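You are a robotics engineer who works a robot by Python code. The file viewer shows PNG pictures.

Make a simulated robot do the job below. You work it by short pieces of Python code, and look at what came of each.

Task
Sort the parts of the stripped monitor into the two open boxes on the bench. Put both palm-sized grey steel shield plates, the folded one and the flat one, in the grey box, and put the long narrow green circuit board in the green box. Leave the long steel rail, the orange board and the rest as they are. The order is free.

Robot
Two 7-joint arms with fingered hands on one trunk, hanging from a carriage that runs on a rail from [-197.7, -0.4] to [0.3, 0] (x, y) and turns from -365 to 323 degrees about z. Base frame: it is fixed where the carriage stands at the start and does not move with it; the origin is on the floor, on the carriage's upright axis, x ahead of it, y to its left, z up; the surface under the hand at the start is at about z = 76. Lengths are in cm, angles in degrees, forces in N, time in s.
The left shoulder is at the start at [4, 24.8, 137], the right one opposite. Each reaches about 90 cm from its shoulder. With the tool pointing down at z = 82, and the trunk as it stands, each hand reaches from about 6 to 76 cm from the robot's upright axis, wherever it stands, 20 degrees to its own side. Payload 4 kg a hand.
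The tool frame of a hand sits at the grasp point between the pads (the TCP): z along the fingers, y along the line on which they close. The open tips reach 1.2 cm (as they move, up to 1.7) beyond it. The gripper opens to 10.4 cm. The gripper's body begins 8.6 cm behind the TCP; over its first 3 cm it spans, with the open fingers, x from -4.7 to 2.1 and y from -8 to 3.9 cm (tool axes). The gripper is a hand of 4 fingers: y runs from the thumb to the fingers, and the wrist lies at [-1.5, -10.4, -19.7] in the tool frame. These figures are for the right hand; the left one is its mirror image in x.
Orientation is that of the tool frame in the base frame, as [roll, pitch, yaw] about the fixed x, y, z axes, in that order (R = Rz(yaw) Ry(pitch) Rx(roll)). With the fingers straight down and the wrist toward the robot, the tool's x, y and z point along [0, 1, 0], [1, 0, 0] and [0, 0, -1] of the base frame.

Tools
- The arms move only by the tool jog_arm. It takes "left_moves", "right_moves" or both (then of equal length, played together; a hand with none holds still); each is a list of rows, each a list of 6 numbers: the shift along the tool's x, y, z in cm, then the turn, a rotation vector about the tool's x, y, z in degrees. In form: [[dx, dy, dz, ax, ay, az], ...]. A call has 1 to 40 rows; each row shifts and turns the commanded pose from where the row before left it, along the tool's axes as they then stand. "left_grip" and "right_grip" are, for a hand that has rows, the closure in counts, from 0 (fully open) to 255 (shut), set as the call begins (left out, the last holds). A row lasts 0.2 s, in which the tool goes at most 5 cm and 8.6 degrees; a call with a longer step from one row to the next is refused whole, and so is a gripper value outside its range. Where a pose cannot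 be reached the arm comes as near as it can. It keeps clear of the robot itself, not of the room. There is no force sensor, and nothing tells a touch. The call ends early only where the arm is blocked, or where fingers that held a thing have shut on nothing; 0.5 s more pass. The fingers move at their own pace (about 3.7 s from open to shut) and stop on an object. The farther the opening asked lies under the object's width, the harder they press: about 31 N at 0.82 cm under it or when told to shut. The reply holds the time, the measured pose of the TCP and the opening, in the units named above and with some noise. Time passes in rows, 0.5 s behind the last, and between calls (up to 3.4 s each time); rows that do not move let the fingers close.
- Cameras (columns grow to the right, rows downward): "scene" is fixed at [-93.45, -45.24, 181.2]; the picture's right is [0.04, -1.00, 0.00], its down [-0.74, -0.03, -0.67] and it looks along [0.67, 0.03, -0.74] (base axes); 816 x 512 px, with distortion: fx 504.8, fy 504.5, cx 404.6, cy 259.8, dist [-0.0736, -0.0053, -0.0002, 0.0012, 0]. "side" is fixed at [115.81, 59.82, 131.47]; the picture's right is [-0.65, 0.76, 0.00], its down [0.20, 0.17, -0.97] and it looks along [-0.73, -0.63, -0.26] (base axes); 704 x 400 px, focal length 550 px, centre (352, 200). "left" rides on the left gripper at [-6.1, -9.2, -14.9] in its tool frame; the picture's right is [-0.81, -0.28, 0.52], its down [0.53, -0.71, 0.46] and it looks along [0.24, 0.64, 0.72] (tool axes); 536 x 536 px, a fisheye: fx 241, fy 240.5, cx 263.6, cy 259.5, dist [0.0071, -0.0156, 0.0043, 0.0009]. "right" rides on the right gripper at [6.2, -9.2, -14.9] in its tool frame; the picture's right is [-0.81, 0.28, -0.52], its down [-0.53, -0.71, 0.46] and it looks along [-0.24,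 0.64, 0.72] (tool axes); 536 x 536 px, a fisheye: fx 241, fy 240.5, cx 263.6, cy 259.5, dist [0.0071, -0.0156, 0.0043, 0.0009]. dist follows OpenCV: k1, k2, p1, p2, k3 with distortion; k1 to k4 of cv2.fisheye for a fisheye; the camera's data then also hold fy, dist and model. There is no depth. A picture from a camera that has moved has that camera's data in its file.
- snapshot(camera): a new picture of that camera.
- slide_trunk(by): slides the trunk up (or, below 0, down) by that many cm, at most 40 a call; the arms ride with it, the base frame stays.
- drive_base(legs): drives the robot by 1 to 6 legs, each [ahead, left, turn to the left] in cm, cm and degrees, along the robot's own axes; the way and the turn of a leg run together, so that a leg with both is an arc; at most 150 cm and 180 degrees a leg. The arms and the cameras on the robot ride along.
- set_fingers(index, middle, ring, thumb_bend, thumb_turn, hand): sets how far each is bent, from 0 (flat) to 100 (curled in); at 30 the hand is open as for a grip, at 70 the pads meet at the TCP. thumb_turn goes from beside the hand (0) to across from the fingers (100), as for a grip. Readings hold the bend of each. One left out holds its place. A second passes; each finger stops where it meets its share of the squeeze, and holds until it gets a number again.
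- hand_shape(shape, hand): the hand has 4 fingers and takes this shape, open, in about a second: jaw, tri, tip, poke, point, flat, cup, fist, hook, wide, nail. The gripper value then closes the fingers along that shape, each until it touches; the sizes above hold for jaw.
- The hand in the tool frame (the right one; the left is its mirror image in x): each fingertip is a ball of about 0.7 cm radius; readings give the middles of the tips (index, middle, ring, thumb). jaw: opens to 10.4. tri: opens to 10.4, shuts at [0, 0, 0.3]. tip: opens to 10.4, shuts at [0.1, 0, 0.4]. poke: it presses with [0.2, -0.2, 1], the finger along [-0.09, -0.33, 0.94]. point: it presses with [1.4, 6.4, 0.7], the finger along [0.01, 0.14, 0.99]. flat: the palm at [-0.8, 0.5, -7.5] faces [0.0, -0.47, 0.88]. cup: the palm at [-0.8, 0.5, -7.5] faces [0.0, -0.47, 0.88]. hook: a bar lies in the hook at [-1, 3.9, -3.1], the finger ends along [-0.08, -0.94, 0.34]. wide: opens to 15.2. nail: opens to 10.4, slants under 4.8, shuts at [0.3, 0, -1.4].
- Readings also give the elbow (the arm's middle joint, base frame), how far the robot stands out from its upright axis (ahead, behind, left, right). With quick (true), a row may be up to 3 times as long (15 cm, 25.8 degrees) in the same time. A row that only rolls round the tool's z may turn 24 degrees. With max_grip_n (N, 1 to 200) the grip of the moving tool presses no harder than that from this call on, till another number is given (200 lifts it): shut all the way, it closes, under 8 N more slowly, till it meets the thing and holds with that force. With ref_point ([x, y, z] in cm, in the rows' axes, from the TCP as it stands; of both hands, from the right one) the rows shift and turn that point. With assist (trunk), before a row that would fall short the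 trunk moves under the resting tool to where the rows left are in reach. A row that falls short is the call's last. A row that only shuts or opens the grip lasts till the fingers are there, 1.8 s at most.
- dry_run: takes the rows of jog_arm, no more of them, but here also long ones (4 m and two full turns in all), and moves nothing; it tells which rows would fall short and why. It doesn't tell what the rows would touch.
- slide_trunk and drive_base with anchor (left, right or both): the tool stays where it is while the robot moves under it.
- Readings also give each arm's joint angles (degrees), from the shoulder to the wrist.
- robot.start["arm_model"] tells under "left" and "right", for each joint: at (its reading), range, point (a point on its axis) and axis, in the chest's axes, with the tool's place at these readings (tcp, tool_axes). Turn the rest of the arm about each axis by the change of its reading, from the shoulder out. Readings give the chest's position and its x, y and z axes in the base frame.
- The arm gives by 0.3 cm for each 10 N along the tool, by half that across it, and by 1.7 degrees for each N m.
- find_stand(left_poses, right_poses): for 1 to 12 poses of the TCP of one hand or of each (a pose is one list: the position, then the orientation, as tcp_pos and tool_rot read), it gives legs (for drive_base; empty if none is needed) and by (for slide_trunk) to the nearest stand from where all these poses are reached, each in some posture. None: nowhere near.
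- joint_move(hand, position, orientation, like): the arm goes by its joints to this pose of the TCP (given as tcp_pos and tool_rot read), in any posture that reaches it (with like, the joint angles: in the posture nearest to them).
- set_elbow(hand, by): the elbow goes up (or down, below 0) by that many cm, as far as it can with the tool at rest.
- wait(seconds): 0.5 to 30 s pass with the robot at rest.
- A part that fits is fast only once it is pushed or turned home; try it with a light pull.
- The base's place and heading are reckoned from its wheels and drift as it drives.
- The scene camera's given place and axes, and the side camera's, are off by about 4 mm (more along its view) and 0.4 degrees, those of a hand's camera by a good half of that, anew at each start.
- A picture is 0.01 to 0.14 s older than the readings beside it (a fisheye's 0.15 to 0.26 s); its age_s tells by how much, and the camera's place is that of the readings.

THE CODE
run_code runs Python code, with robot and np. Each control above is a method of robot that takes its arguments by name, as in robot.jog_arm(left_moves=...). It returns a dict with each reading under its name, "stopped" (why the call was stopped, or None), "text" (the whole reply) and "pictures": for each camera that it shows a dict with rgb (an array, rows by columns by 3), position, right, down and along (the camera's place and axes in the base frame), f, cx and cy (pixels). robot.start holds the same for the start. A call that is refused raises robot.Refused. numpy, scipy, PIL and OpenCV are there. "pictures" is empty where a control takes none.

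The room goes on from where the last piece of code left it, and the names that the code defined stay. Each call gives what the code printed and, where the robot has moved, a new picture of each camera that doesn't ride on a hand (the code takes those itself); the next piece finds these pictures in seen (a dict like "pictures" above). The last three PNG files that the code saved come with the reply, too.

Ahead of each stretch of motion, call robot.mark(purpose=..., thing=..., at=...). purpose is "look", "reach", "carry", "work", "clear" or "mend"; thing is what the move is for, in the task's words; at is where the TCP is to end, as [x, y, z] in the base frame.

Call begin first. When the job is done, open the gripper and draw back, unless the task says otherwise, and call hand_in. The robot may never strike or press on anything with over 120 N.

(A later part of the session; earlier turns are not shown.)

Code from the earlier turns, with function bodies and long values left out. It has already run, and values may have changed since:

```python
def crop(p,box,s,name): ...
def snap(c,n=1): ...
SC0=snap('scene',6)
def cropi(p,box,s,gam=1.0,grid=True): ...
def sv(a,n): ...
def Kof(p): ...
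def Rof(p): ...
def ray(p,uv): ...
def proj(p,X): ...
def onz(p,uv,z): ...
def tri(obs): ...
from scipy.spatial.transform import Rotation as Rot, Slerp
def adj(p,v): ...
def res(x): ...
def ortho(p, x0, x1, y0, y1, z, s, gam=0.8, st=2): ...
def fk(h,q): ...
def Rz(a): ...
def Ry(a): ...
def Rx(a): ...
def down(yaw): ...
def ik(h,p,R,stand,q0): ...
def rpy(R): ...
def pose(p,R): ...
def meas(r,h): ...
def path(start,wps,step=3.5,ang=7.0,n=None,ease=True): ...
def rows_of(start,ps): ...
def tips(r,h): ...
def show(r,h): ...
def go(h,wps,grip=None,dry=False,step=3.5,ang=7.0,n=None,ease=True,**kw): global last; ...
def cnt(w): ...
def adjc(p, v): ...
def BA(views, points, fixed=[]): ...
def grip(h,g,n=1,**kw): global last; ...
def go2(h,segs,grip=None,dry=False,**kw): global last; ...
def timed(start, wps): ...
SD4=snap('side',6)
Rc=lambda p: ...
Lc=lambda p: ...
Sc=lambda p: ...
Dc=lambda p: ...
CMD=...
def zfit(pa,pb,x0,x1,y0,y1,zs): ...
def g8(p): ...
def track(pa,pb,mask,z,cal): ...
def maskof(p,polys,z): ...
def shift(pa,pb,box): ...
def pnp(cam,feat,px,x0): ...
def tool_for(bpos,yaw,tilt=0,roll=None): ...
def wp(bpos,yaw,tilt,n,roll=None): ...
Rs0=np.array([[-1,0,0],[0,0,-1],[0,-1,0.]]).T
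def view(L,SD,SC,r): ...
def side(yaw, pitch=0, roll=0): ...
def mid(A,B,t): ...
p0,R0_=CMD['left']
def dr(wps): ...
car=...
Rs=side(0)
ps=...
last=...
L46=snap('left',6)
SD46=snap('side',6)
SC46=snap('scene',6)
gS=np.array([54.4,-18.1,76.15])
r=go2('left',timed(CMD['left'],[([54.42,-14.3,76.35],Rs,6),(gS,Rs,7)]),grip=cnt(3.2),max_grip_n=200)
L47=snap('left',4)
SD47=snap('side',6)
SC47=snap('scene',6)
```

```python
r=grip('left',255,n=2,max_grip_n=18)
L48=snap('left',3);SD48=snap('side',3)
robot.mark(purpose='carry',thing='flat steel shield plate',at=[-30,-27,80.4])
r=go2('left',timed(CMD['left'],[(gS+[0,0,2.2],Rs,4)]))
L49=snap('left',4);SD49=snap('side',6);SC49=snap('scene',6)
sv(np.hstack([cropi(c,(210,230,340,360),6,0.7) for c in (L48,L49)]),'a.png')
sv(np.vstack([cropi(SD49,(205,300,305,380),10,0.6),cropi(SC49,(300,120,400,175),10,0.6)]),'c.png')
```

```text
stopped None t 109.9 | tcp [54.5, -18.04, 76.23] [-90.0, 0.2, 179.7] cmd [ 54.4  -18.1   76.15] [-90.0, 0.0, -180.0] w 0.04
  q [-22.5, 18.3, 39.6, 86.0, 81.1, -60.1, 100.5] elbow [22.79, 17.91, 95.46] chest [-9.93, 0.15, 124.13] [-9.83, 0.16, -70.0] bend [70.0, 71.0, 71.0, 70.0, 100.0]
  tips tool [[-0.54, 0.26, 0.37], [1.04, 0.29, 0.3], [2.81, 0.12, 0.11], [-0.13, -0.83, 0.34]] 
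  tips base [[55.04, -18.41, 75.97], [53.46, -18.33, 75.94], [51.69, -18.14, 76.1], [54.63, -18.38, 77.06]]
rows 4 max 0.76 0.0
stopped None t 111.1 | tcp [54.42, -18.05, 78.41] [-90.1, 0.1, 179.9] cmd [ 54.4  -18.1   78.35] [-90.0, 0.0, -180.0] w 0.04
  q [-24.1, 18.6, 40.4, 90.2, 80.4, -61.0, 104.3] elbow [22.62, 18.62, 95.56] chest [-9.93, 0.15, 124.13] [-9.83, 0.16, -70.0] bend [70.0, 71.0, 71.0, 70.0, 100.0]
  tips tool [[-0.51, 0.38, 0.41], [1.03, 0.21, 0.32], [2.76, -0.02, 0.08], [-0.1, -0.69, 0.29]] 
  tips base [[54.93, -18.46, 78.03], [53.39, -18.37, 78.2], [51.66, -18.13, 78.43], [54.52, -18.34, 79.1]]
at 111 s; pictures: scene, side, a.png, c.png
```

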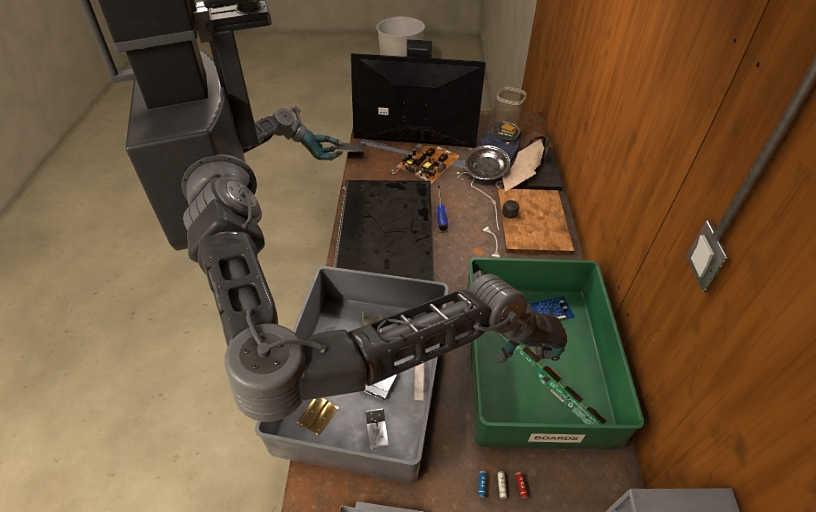

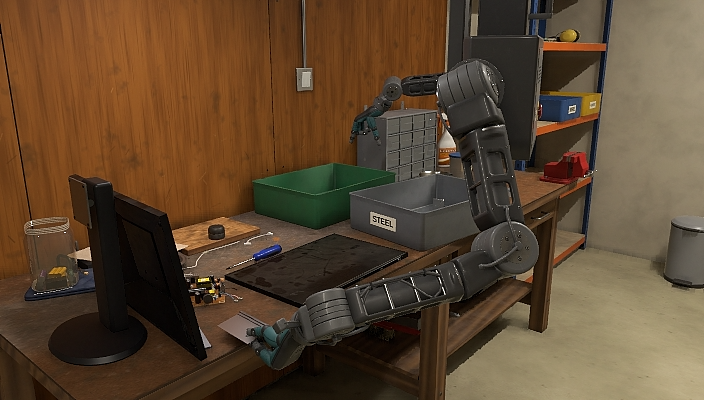

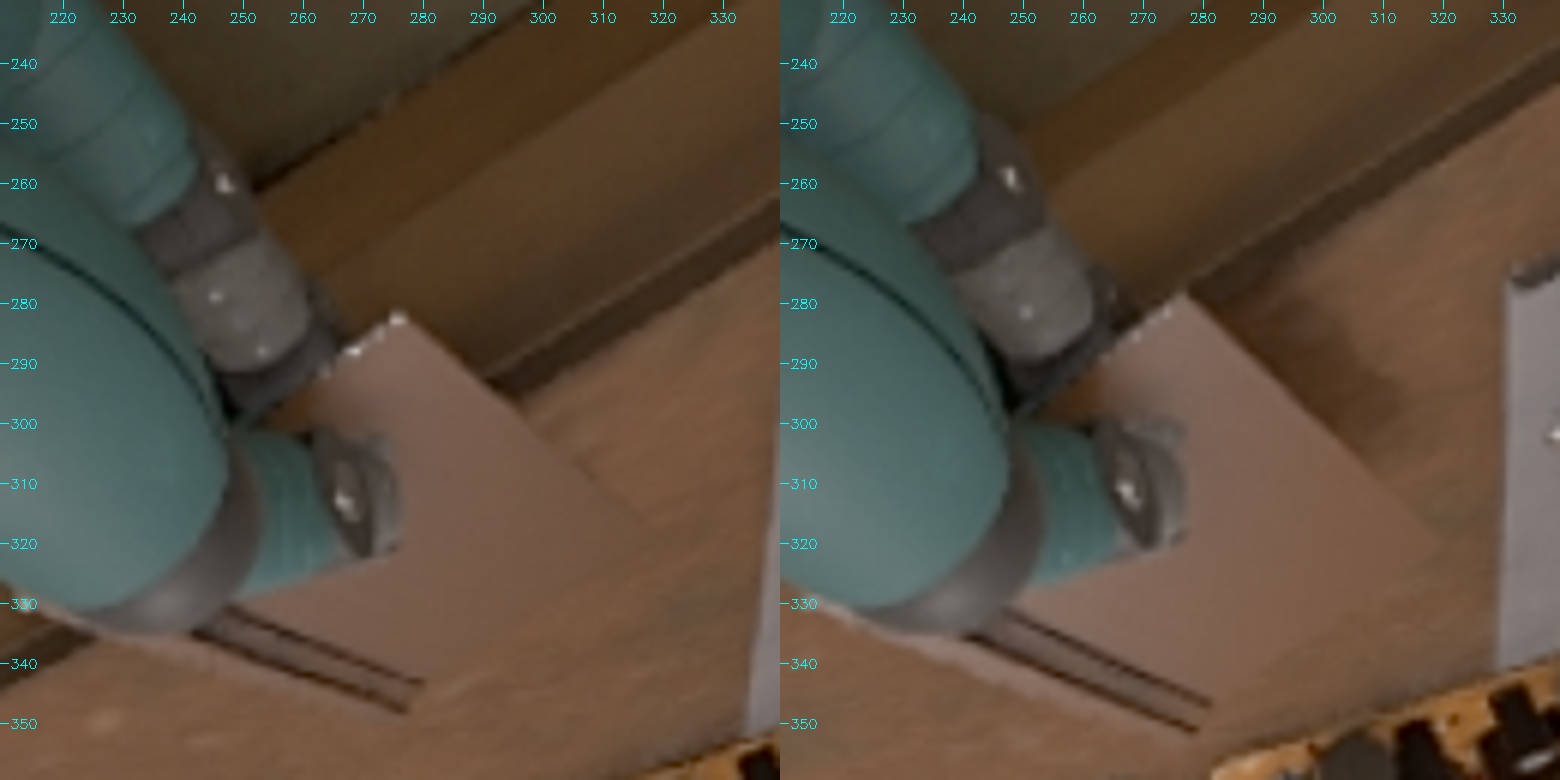

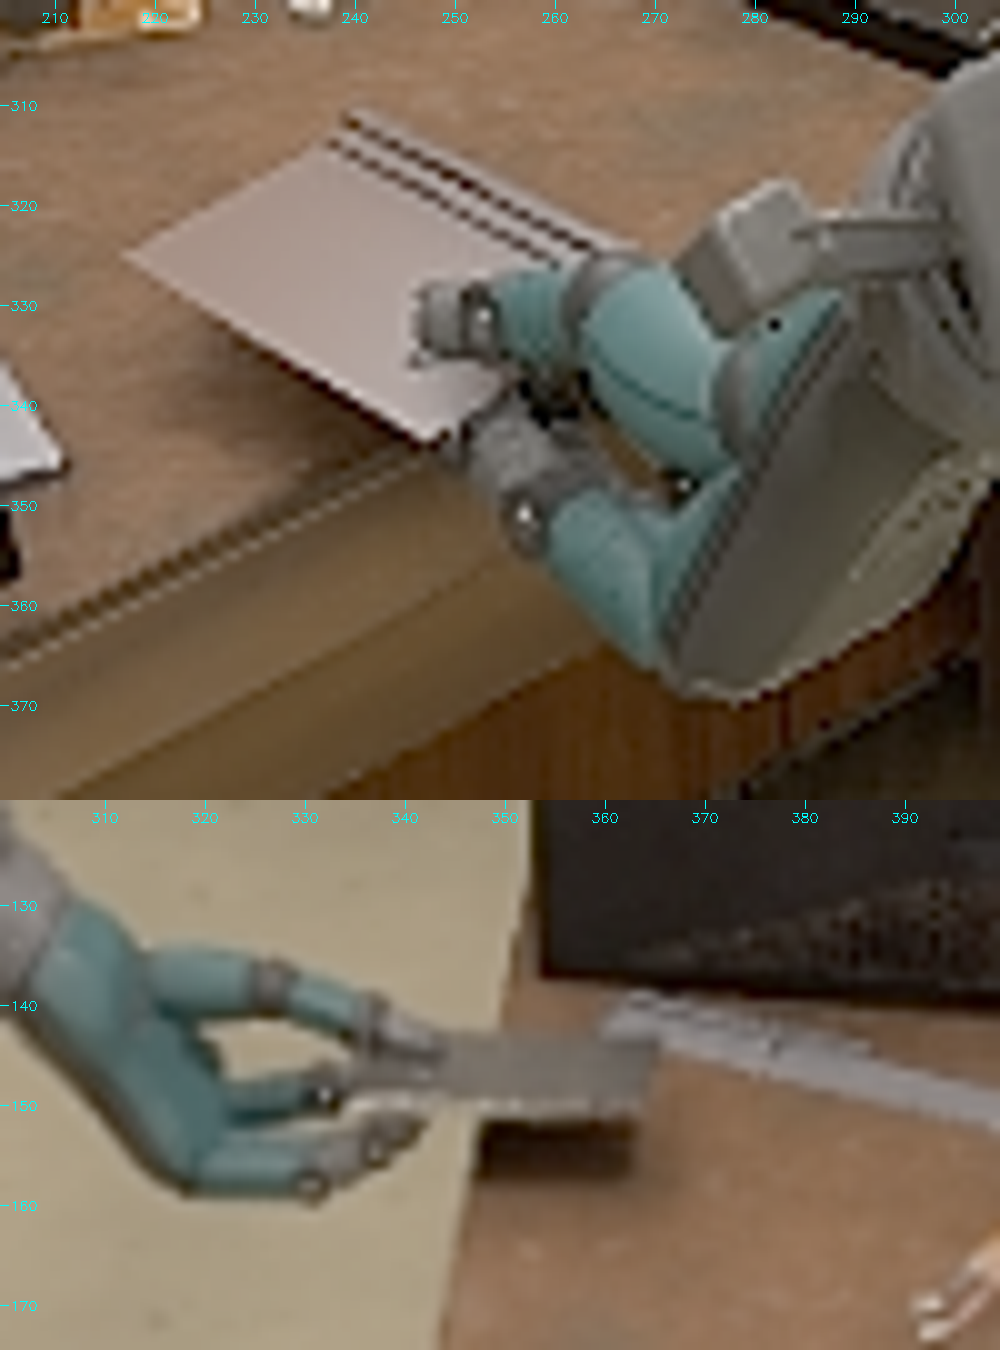

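```python
pP=np.array([-30,-27.3,80.5]);Rpl=side(-90,28)
wps=[([50,-21,86],side(-6,2),4),([30,-29,92],side(-32,10),7),([2,-32,94.5],side(-64,19),8),([-28.5,-28,92.5],side(-89,27),11)]
ps=timed(CMD['left'],wps)
t=robot.dry_run(left_moves=rows_of(CMD['left'],ps+[(pP,Rpl),(pP+[3,0,0],Rpl)]))['text'];print(t)
for p_,R_ in ps[14:]:
    print(p_,'tip',p_+R_@[1,0,8.6],'knuckle',p_+R_@[1,4.3,-4],'back',p_+R_@[1,4.5,-9])
if t.startswith('every'):
    pass
```

```text
every row is in reach
left fingertips at the last pose, as now bent (base frame): [[-27.1, -27.7, 80.0], [-27.1, -26.2, 80.1], [-27.0, -24.4, 80.4], [-27.5, -27.3, 80.9]]
[ 15.97 -31.07  93.71] tip [  9.07 -35.8   91.51] knuckle [ 19.08 -27.08  90.56] back [ 22.75 -23.86  91.64]
[ 12.3  -31.45  94.03] tip [  5.1  -35.63  91.66] knuckle [ 15.74 -27.66  90.99] back [ 19.62 -24.73  92.17]
[  8.7  -31.75  94.28] tip [  1.26 -35.38  91.75] knuckle [ 12.44 -28.16  91.34] back [ 16.5  -25.53  92.62]
[  5.24 -31.93  94.44] tip [ -2.37 -35.06  91.77] knuckle [  9.25 -28.56  91.6 ] back [ 13.45 -26.21  92.96]
[  2.  -32.   94.5] tip [ -5.75 -34.67  91.7 ] knuckle [  6.22 -28.83  91.74] back [ 10.53 -26.73  93.18]
[ -1.28 -31.91  94.45] tip [ -9.11 -34.15  91.52] knuckle [  3.14 -28.95  91.77] back [  7.53 -27.08  93.29]
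[ -4.83 -31.65  94.33] tip [-12.71 -33.46  91.25] knuckle [ -0.2  -28.93  91.73] back [  4.25 -27.31  93.33]
[ -8.51 -31.27  94.13] tip [-16.43 -32.64  90.91] knuckle [ -3.7  -28.79  91.63] back [  0.81 -27.42  93.32]
[-12.21 -30.8   93.9 ] tip [-20.13 -31.73  90.54] knuckle [ -7.24 -28.57  91.49] back [ -2.69 -27.45  93.25]
[-15.81 -30.27  93.64] tip [-23.72 -30.79  90.15] knuckle [-10.69 -28.29  91.31] back [ -6.12 -27.4   93.15]
[-19.18 -29.73  93.36] tip [-27.05 -29.87  89.76] knuckle [-13.95 -27.98  91.12] back [ -9.37 -27.31  93.03]
[-22.22 -29.2   93.1 ] tip [-30.04 -29.01  89.4 ] knuckle [-16.88 -27.67  90.93] back [-12.31 -27.19  92.9 ]
[-24.78 -28.73  92.87] tip [-32.56 -28.26  89.08] knuckle [-19.38 -27.37  90.76] back [-14.81 -27.06  92.78]
[-26.77 -28.35  92.67] tip [-34.49 -27.66  88.82] knuckle [-21.31 -27.13  90.62] back [-16.75 -26.94  92.68]
[-28.05 -28.09  92.55] tip [-35.74 -27.27  88.66] knuckle [-22.56 -26.97  90.52] back [-18.01 -26.86  92.6 ]
[-28.5 -28.   92.5] tip [-36.18 -27.13  88.6 ] knuckle [-23.   -26.9   90.48] back [-18.46 -26.82  92.58]
at 111 s; pictures: scene, side
```

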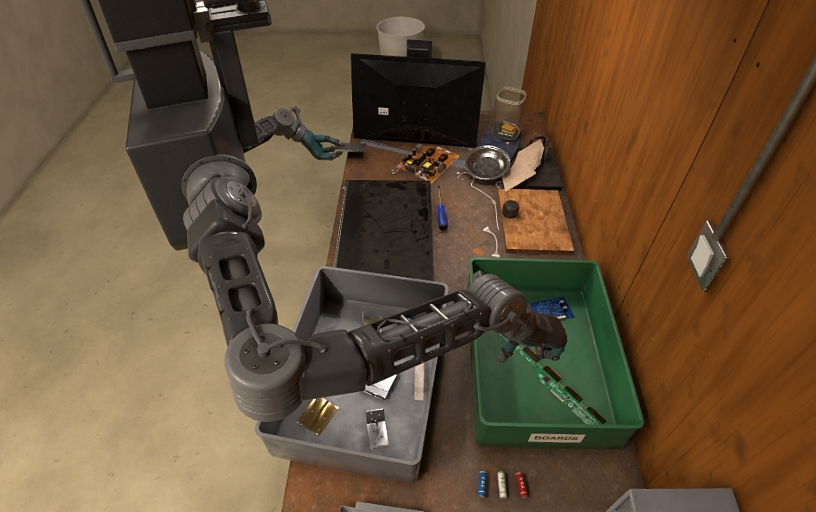

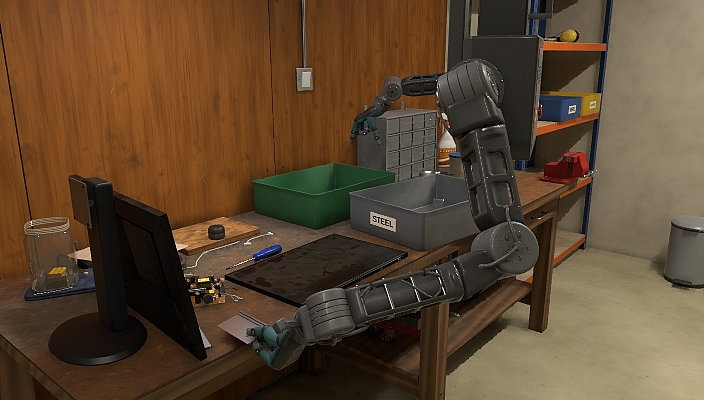

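```python
robot.mark(purpose='carry',thing='flat steel shield plate',at=pP.tolist())
r=go2('left',ps)
L50=snap('left',4);SD50=snap('side',4);SC50=snap('scene',4)
sv(cropi(L50,(0,0,536,536),2.2,0.7),'a.png')
sv(ortho(Lc(L50),-58,-8,-56,-12,76.3,18,st=5),'b.png')
sv(cropi(SD50,(340,70,560,260),5,0.6),'c.png')
```

```text
rows 30 max 3.74 4.5
stopped None t 117.5 | tcp [-28.53, -28.0, 92.46] [-116.9, 0.3, 91.1] cmd [-28.5 -28.   92.5] [-117.0, 0.0, 91.0] w 0.04
  q [32.7, -6.2, -77.1, 106.7, 41.6, -91.0, 164.4] elbow [14.88, -14.23, 97.45] chest [-9.9, 0.03, 123.97] [-9.83, 0.16, -70.0] bend [70.0, 71.0, 72.0, 70.0, 100.0]
  tips tool [[-0.51, 0.38, 0.41], [1.03, 0.21, 0.32], [2.75, -0.04, 0.05], [-0.02, -0.77, 0.34]] 
  tips base [[-28.71, -28.52, 91.94], [-28.74, -26.98, 92.12], [-28.65, -25.25, 92.46], [-29.18, -28.03, 92.99]]
at 118 s; pictures: scene, side, a.png, b.png, c.png
```

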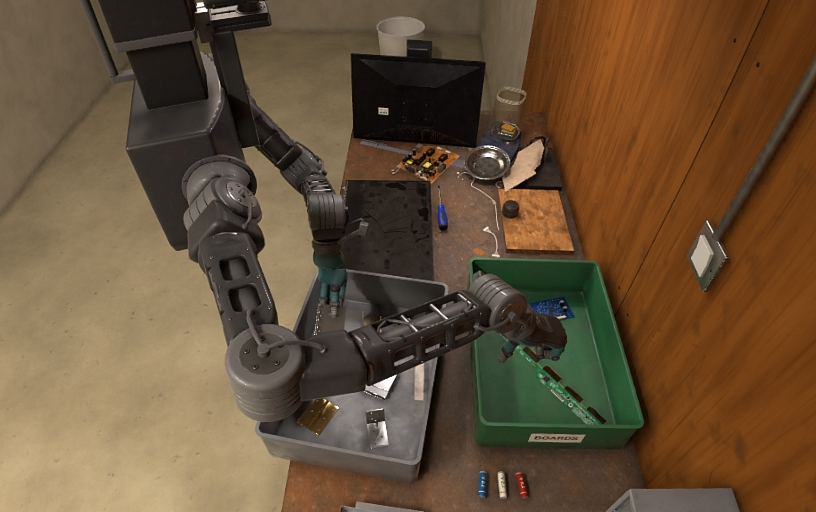

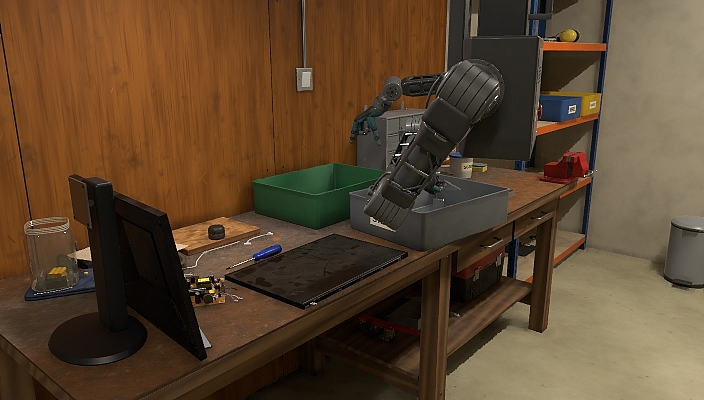

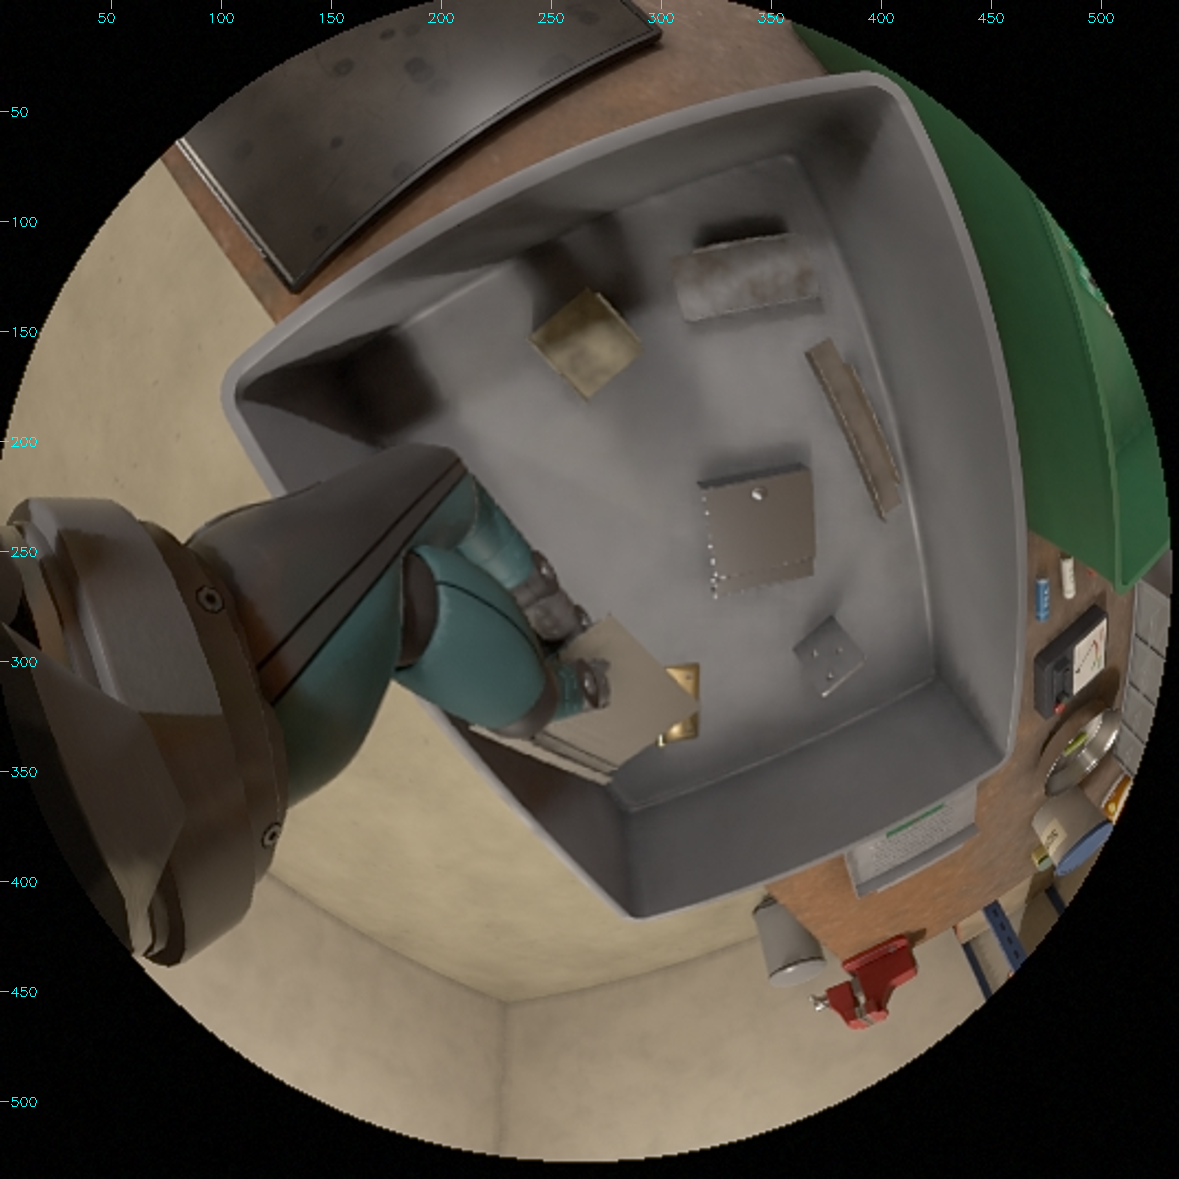

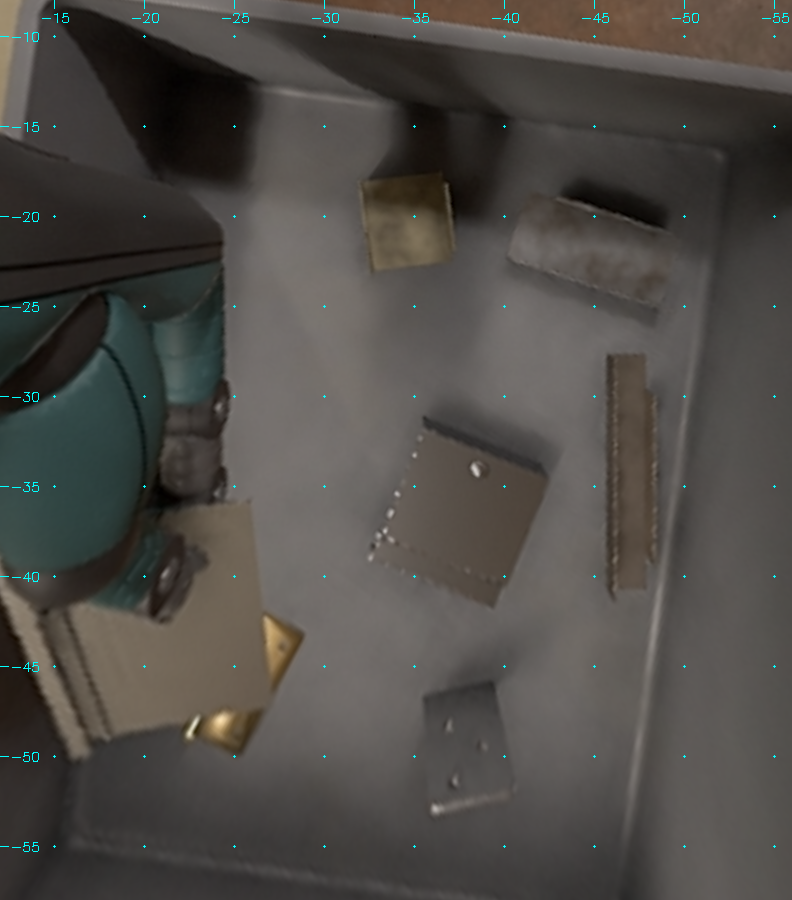

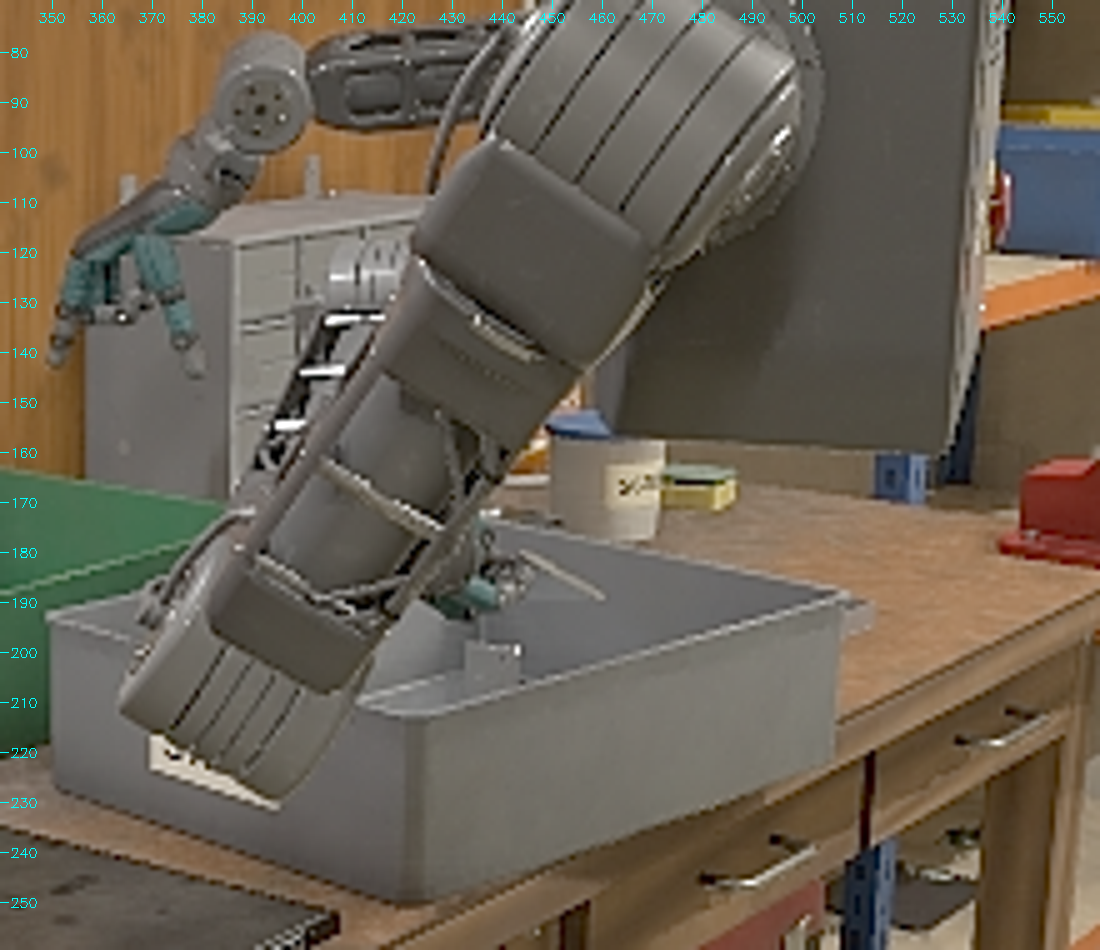

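```python
fp=np.array([(-5.15,0,0),(-5.15,0,10.3),(0,-.05,10.3),(.5,-.22,10.3),(1.05,-.35,0)],float)
pp=np.array([(277,278.5),(319,321),(281.5,347.5),(279,352),(213.5,330)])
tp,tR=meas(last,'left')
qp,qR_=pnp(Lc(L50),fp,pp,np.r_[tp+tR@[2.9,-.3,-1.9],Rot.from_matrix(tR).as_rotvec()])
cor=np.array([(-5.15,0,0),(-5.15,0,10.3),(1.05,0,10.3),(1.05,0,0)])
ct=(cor@qR_.T+qp-tp)@tR;print('in tool',ct)
pP=np.array([-30.3,-27.5,80.5]);low=(pP+ct@Rpl.T)[:,2].min();print(pP+ct@Rpl.T)
pP[2]=float(np.clip(pP[2]+76.4-low,80.0,80.9));print(pP)
robot.mark(purpose='carry',thing='flat steel shield plate',at=pP.tolist())
r=go2('left',timed(CMD['left'],[(pP+[0.1,0,2],Rpl,5),(pP,Rpl,3)]))
L51=snap('left',4);SC51=snap('scene',4)
sv(cropi(L51,(120,120,420,420),4,0.7),'a.png')
sv(cropi(SC51,(270,220,450,400),5,0.7),'b.png')
```

```text
res [-0.3  0.1  0.7 -0.4 -0.2  0.6 -0.7 -0.3  0.4 -0. ]
in tool [[-2.18  0.28 -1.32]
 [-1.73 -0.03  8.97]
 [ 4.39 -0.97  8.67]
 [ 3.94 -0.66 -1.61]]
[[-29.   -29.68  80.87]
 [-38.23 -29.23  76.31]
 [-38.41 -23.11  77.29]
 [-29.19 -23.56  81.84]]
[-30.3  -27.5   80.59]
rows 8 max 2.75 0.42
stopped None t 119.4 | tcp [-30.21, -27.41, 80.47] [-118.0, -0.2, 90.3] cmd [-30.3  -27.5   80.59] [-118.0, 0.0, 90.0] w 0.04
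  q [31.9, -4.9, -87.3, 92.5, 40.2, -74.1, 161.0] elbow [15.1, -13.03, 97.02] chest [-9.89, 0.03, 123.98] [-9.83, 0.16, -70.0] bend [70.0, 71.0, 72.0, 70.0, 100.0]
  tips tool [[-0.51, 0.38, 0.41], [1.03, 0.21, 0.32], [2.75, -0.04, 0.05], [-0.02, -0.77, 0.34]] 
  tips base [[-30.39, -27.92, 79.94], [-30.4, -26.38, 80.14], [-30.29, -24.66, 80.49], [-30.87, -27.44, 80.99]]
at 119 s; pictures: scene, side, a.png, b.png
```

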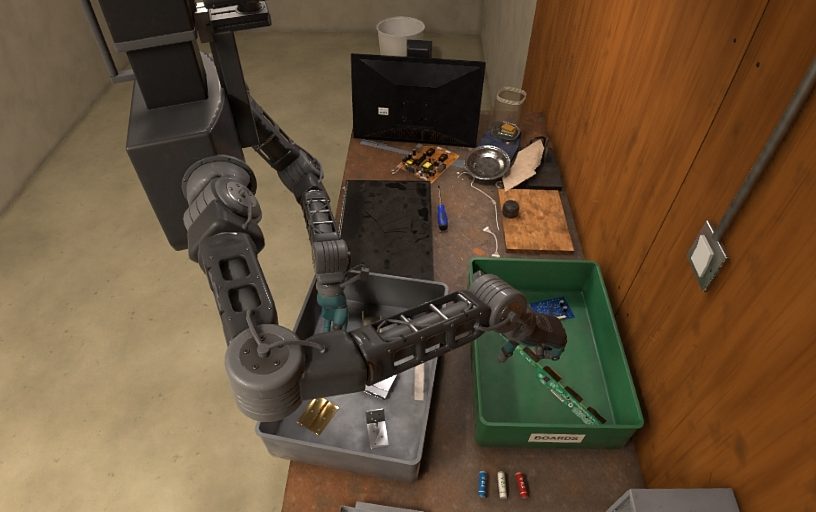

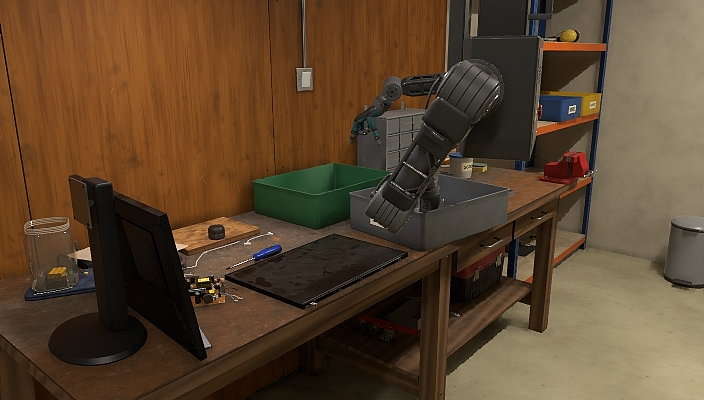

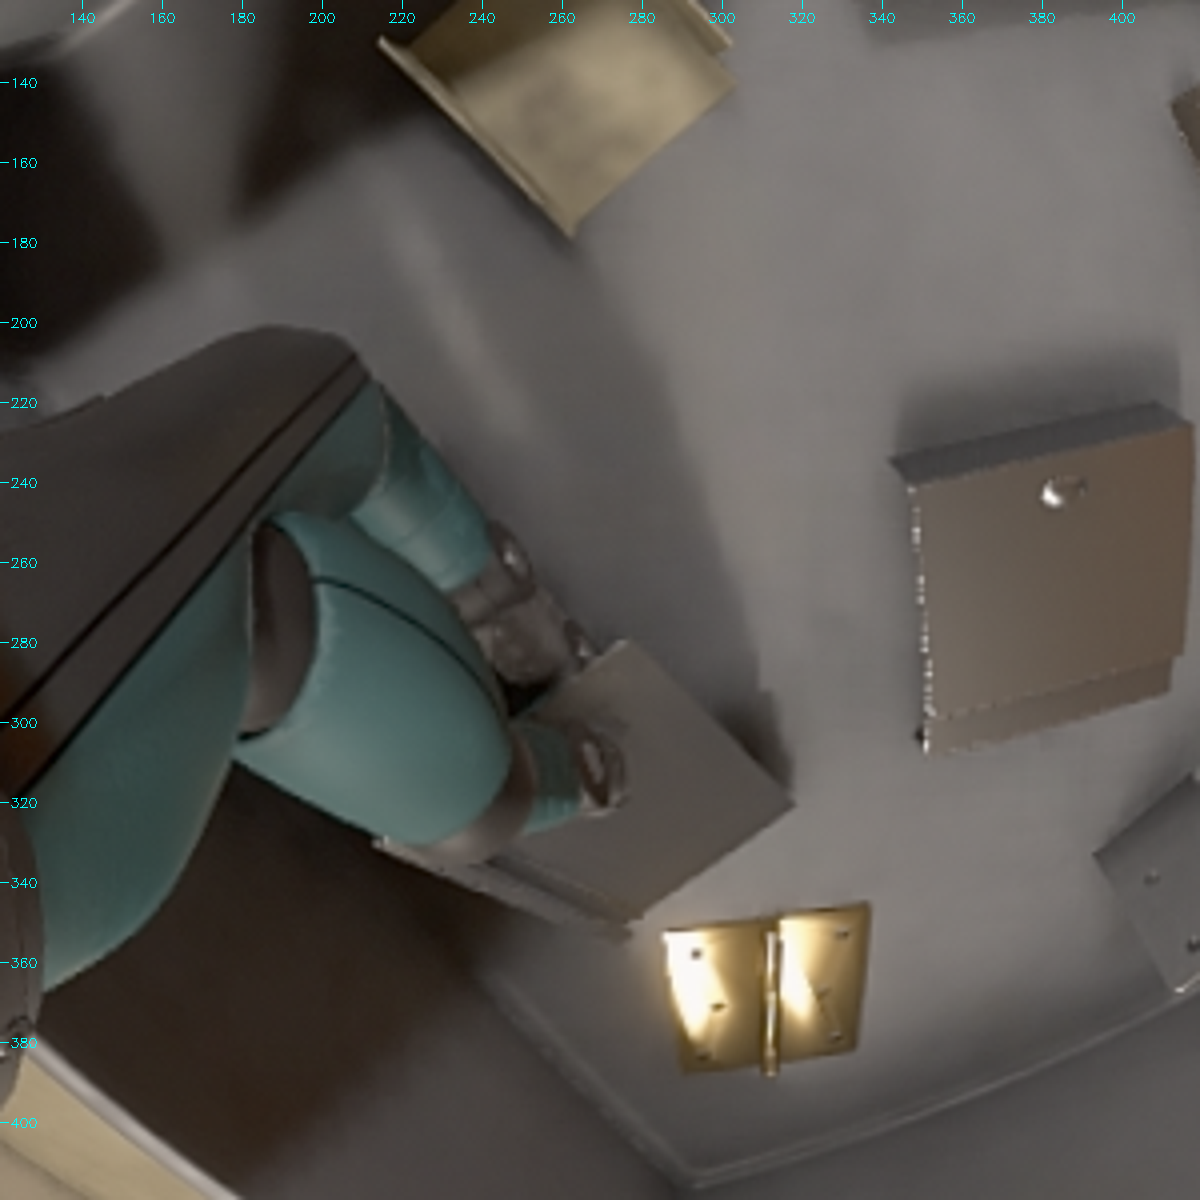

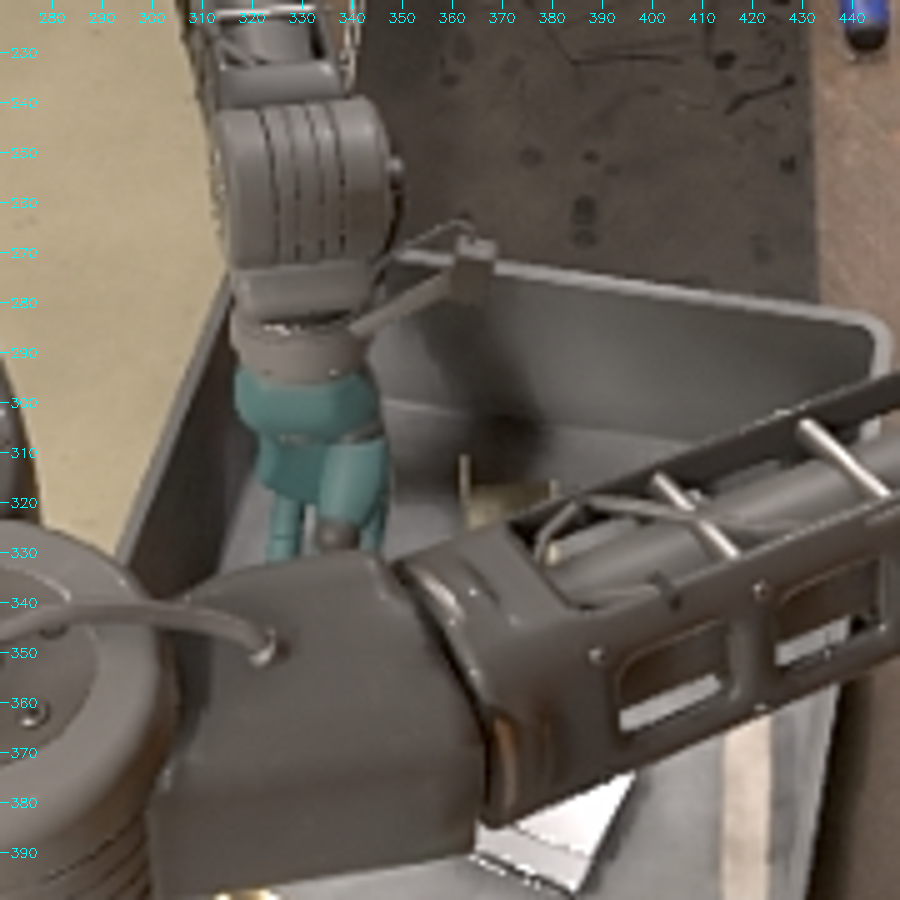

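```python
robot.mark(purpose='clear',thing='flat steel shield plate',at=[-14,-32,98])
r=grip('left',cnt(4.5))
L52=snap('left',3)
r=go2('left',[(pP+[1.7,-.1,0],Rpl),(pP+[2.8,-.2,0.1],Rpl)])
L53=snap('left',4)
sv(np.hstack([cropi(c,(170,190,370,390),4,0.7) for c in (L52,L53)]),'a.png')
```

```text
stopped None t 120.8 | tcp [-30.1, -27.45, 80.59] [-117.9, -0.2, 90.2] cmd [-30.3  -27.5   80.59] [-118.0, 0.0, 90.0] w 4.48
  q [31.9, -4.9, -87.3, 92.6, 40.2, -74.1, 161.0] elbow [15.1, -13.03, 97.02] chest [-9.9, 0.02, 123.98] [-9.83, 0.16, -70.0] bend [53.0, 53.0, 53.0, 52.0, 100.0]
  tips tool [[-0.64, 3.08, 0.41], [1.14, 2.89, 0.39], [2.79, 3.1, 0.02], [-0.09, -3.11, 0.28]] 
  tips base [[-29.02, -28.08, 77.67], [-29.1, -26.3, 77.86], [-28.68, -24.65, 77.85], [-31.8, -27.56, 83.21]]
rows 2 max 1.7 0.0
stopped None t 121.7 | tcp [-27.34, -27.66, 80.68] [-117.9, -0.2, 90.1] cmd [-27.5  -27.7   80.69] [-118.0, 0.0, 90.0] w 4.58
  q [32.2, -0.5, -86.0, 96.8, 41.2, -74.7, 159.8] elbow [17.69, -12.61, 96.59] chest [-9.91, 0.03, 123.98] [-9.83, 0.16, -70.0] bend [53.0, 52.0, 53.0, 52.0, 100.0]
  tips tool [[-0.64, 3.08, 0.41], [1.17, 3.03, 0.42], [2.79, 3.1, 0.02], [0.05, -3.0, 0.29]] 
  tips base [[-26.26, -28.29, 77.76], [-26.3, -26.48, 77.81], [-25.91, -24.86, 77.94], [-29.0, -27.62, 83.2]]
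at 122 s; pictures: scene, side, a.png
```

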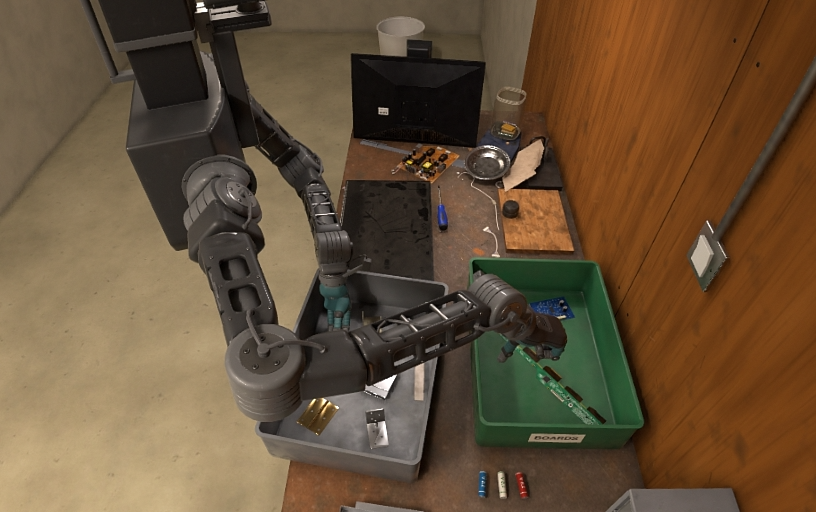

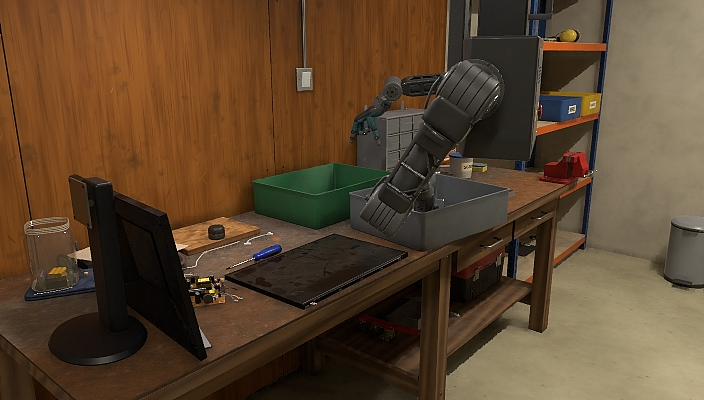

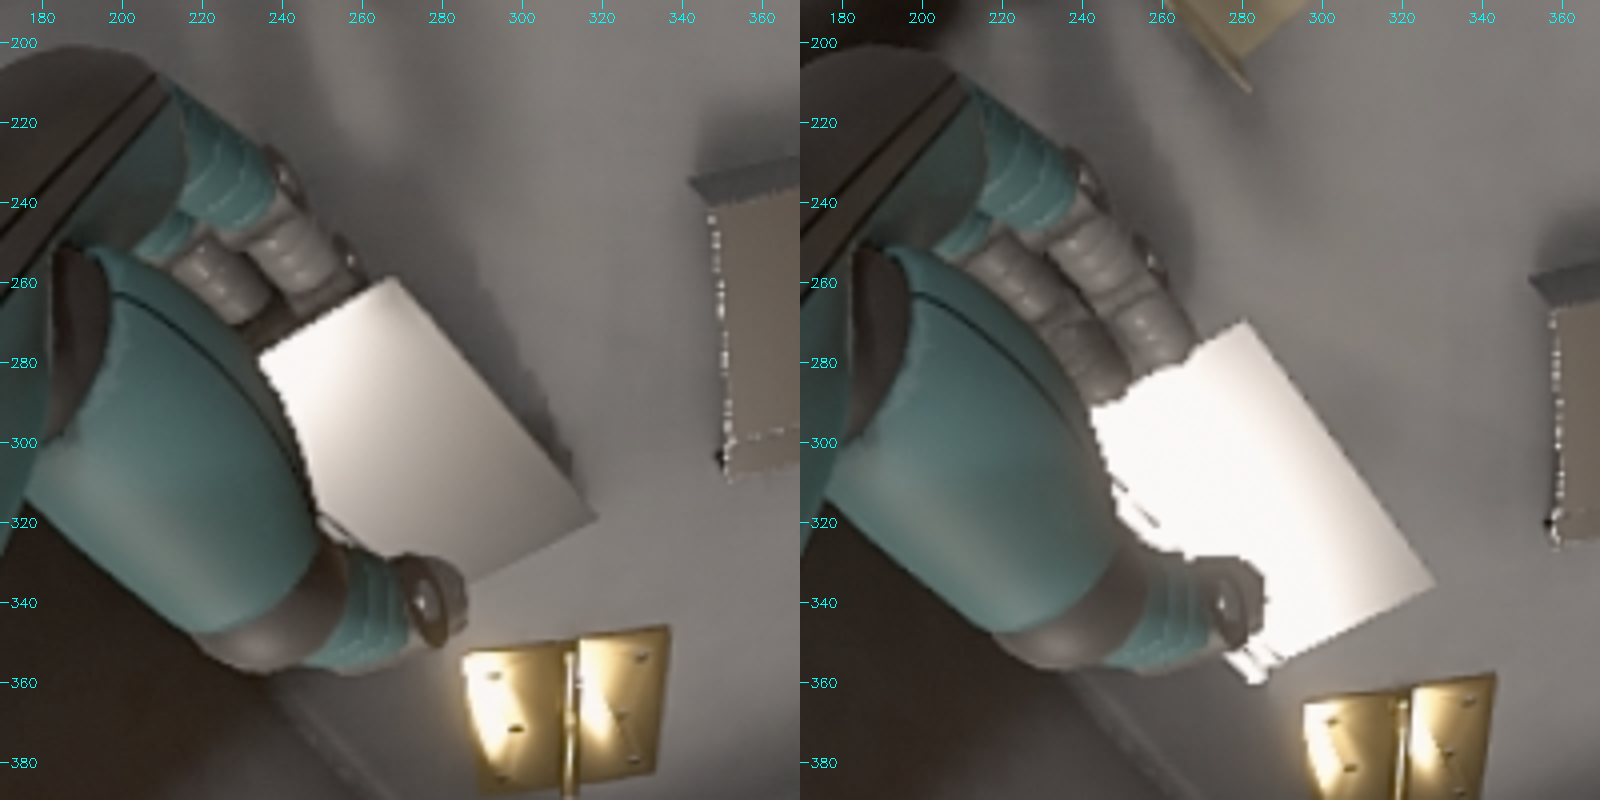

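```python
robot.mark(purpose='clear',thing='flat steel shield plate',at=[-16,-33,100])
ps=timed(CMD['left'],[([-28,-28.2,87],Rpl,3),([-26,-30,97],side(-88,28),3),([-16,-33,100],side(-82,28),5)])
t=robot.dry_run(left_moves=rows_of(CMD['left'],ps))['text'];print(t)
if t.startswith('every'): r=go2('left',ps,grip=0,max_grip_n=200)
L54=snap('left',4);R54=snap('right',4);SC54=snap('scene',6);SD54=snap('side',6)
sv(np.hstack([ortho(Lc(L54),-60,-4,-56,-12,76.3,16,st=5),ortho(Rc(R54),-60,-4,-96,-55,76.4,16,st=5)]),'a.png')
sv(np.hstack([cropi(c,(300,40,600,280),2.7,0.7) for c in (SC0,SC54)]),'b.png')
sv(np.hstack([cropi(c,(0,0,536,536),1.5,0.7,False) for c in (L54,R54)]),'c.png')
for n,b in {'grey box':(390,445,430,485),'green box':(520,425,600,452),'orange board':(402,150,445,182),'rail end':(356,138,372,148),'screwdriver':(432,185,450,226),'panel':(340,175,360,190),'bowl':(468,146,510,180),'cover top':(465,55,490,75)}.items(): print(n,shift(SC0,SC54,b))
print('cover foot',shift(SD4,SD54,(192,350,212,363)))
```

```text
every row is in reach
left fingertips at the last pose, as now bent (base frame): [[-14.8, -33.4, 97.1], [-15.0, -31.7, 97.1], [-14.9, -30.0, 97.2], [-17.6, -33.2, 102.5]]
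rows 11 max 4.13 1.58
stopped None t 124.4 | tcp [-15.97, -33.03, 99.82] [-118.1, 0.0, 97.9] cmd [-16. -33. 100.] [-118.0, 0.0, 98.0] w 10.41
  q [47.9, 9.2, -67.8, 119.0, 60.1, -94.0, 171.3] elbow [25.79, -17.7, 103.38] chest [-9.78, -0.05, 123.96] [-9.83, 0.16, -70.0] bend [30.0, 30.0, 30.0, 30.0, 97.0]
  tips tool [[-0.62, 5.9, 0.29], [1.08, 5.94, 0.42], [2.76, 5.97, 0.03], [0.0, -5.92, 0.23]] 
  tips base [[-13.39, -33.3, 94.48], [-13.71, -31.63, 94.38], [-13.59, -29.91, 94.54], [-18.93, -33.44, 104.93]]
grey box [0.   0.11]
green box [0.02 0.01]
orange board [-0.11 -0.34]
rail end [0.85 0.15]
screwdriver [-0.03  0.03]
panel [1.86 4.25]
bowl [0.01 0.01]
cover top [0.01 0.05]
cover foot [-2.69  0.92]
at 124 s; pictures: scene, side, a.png, b.png, c.png
```

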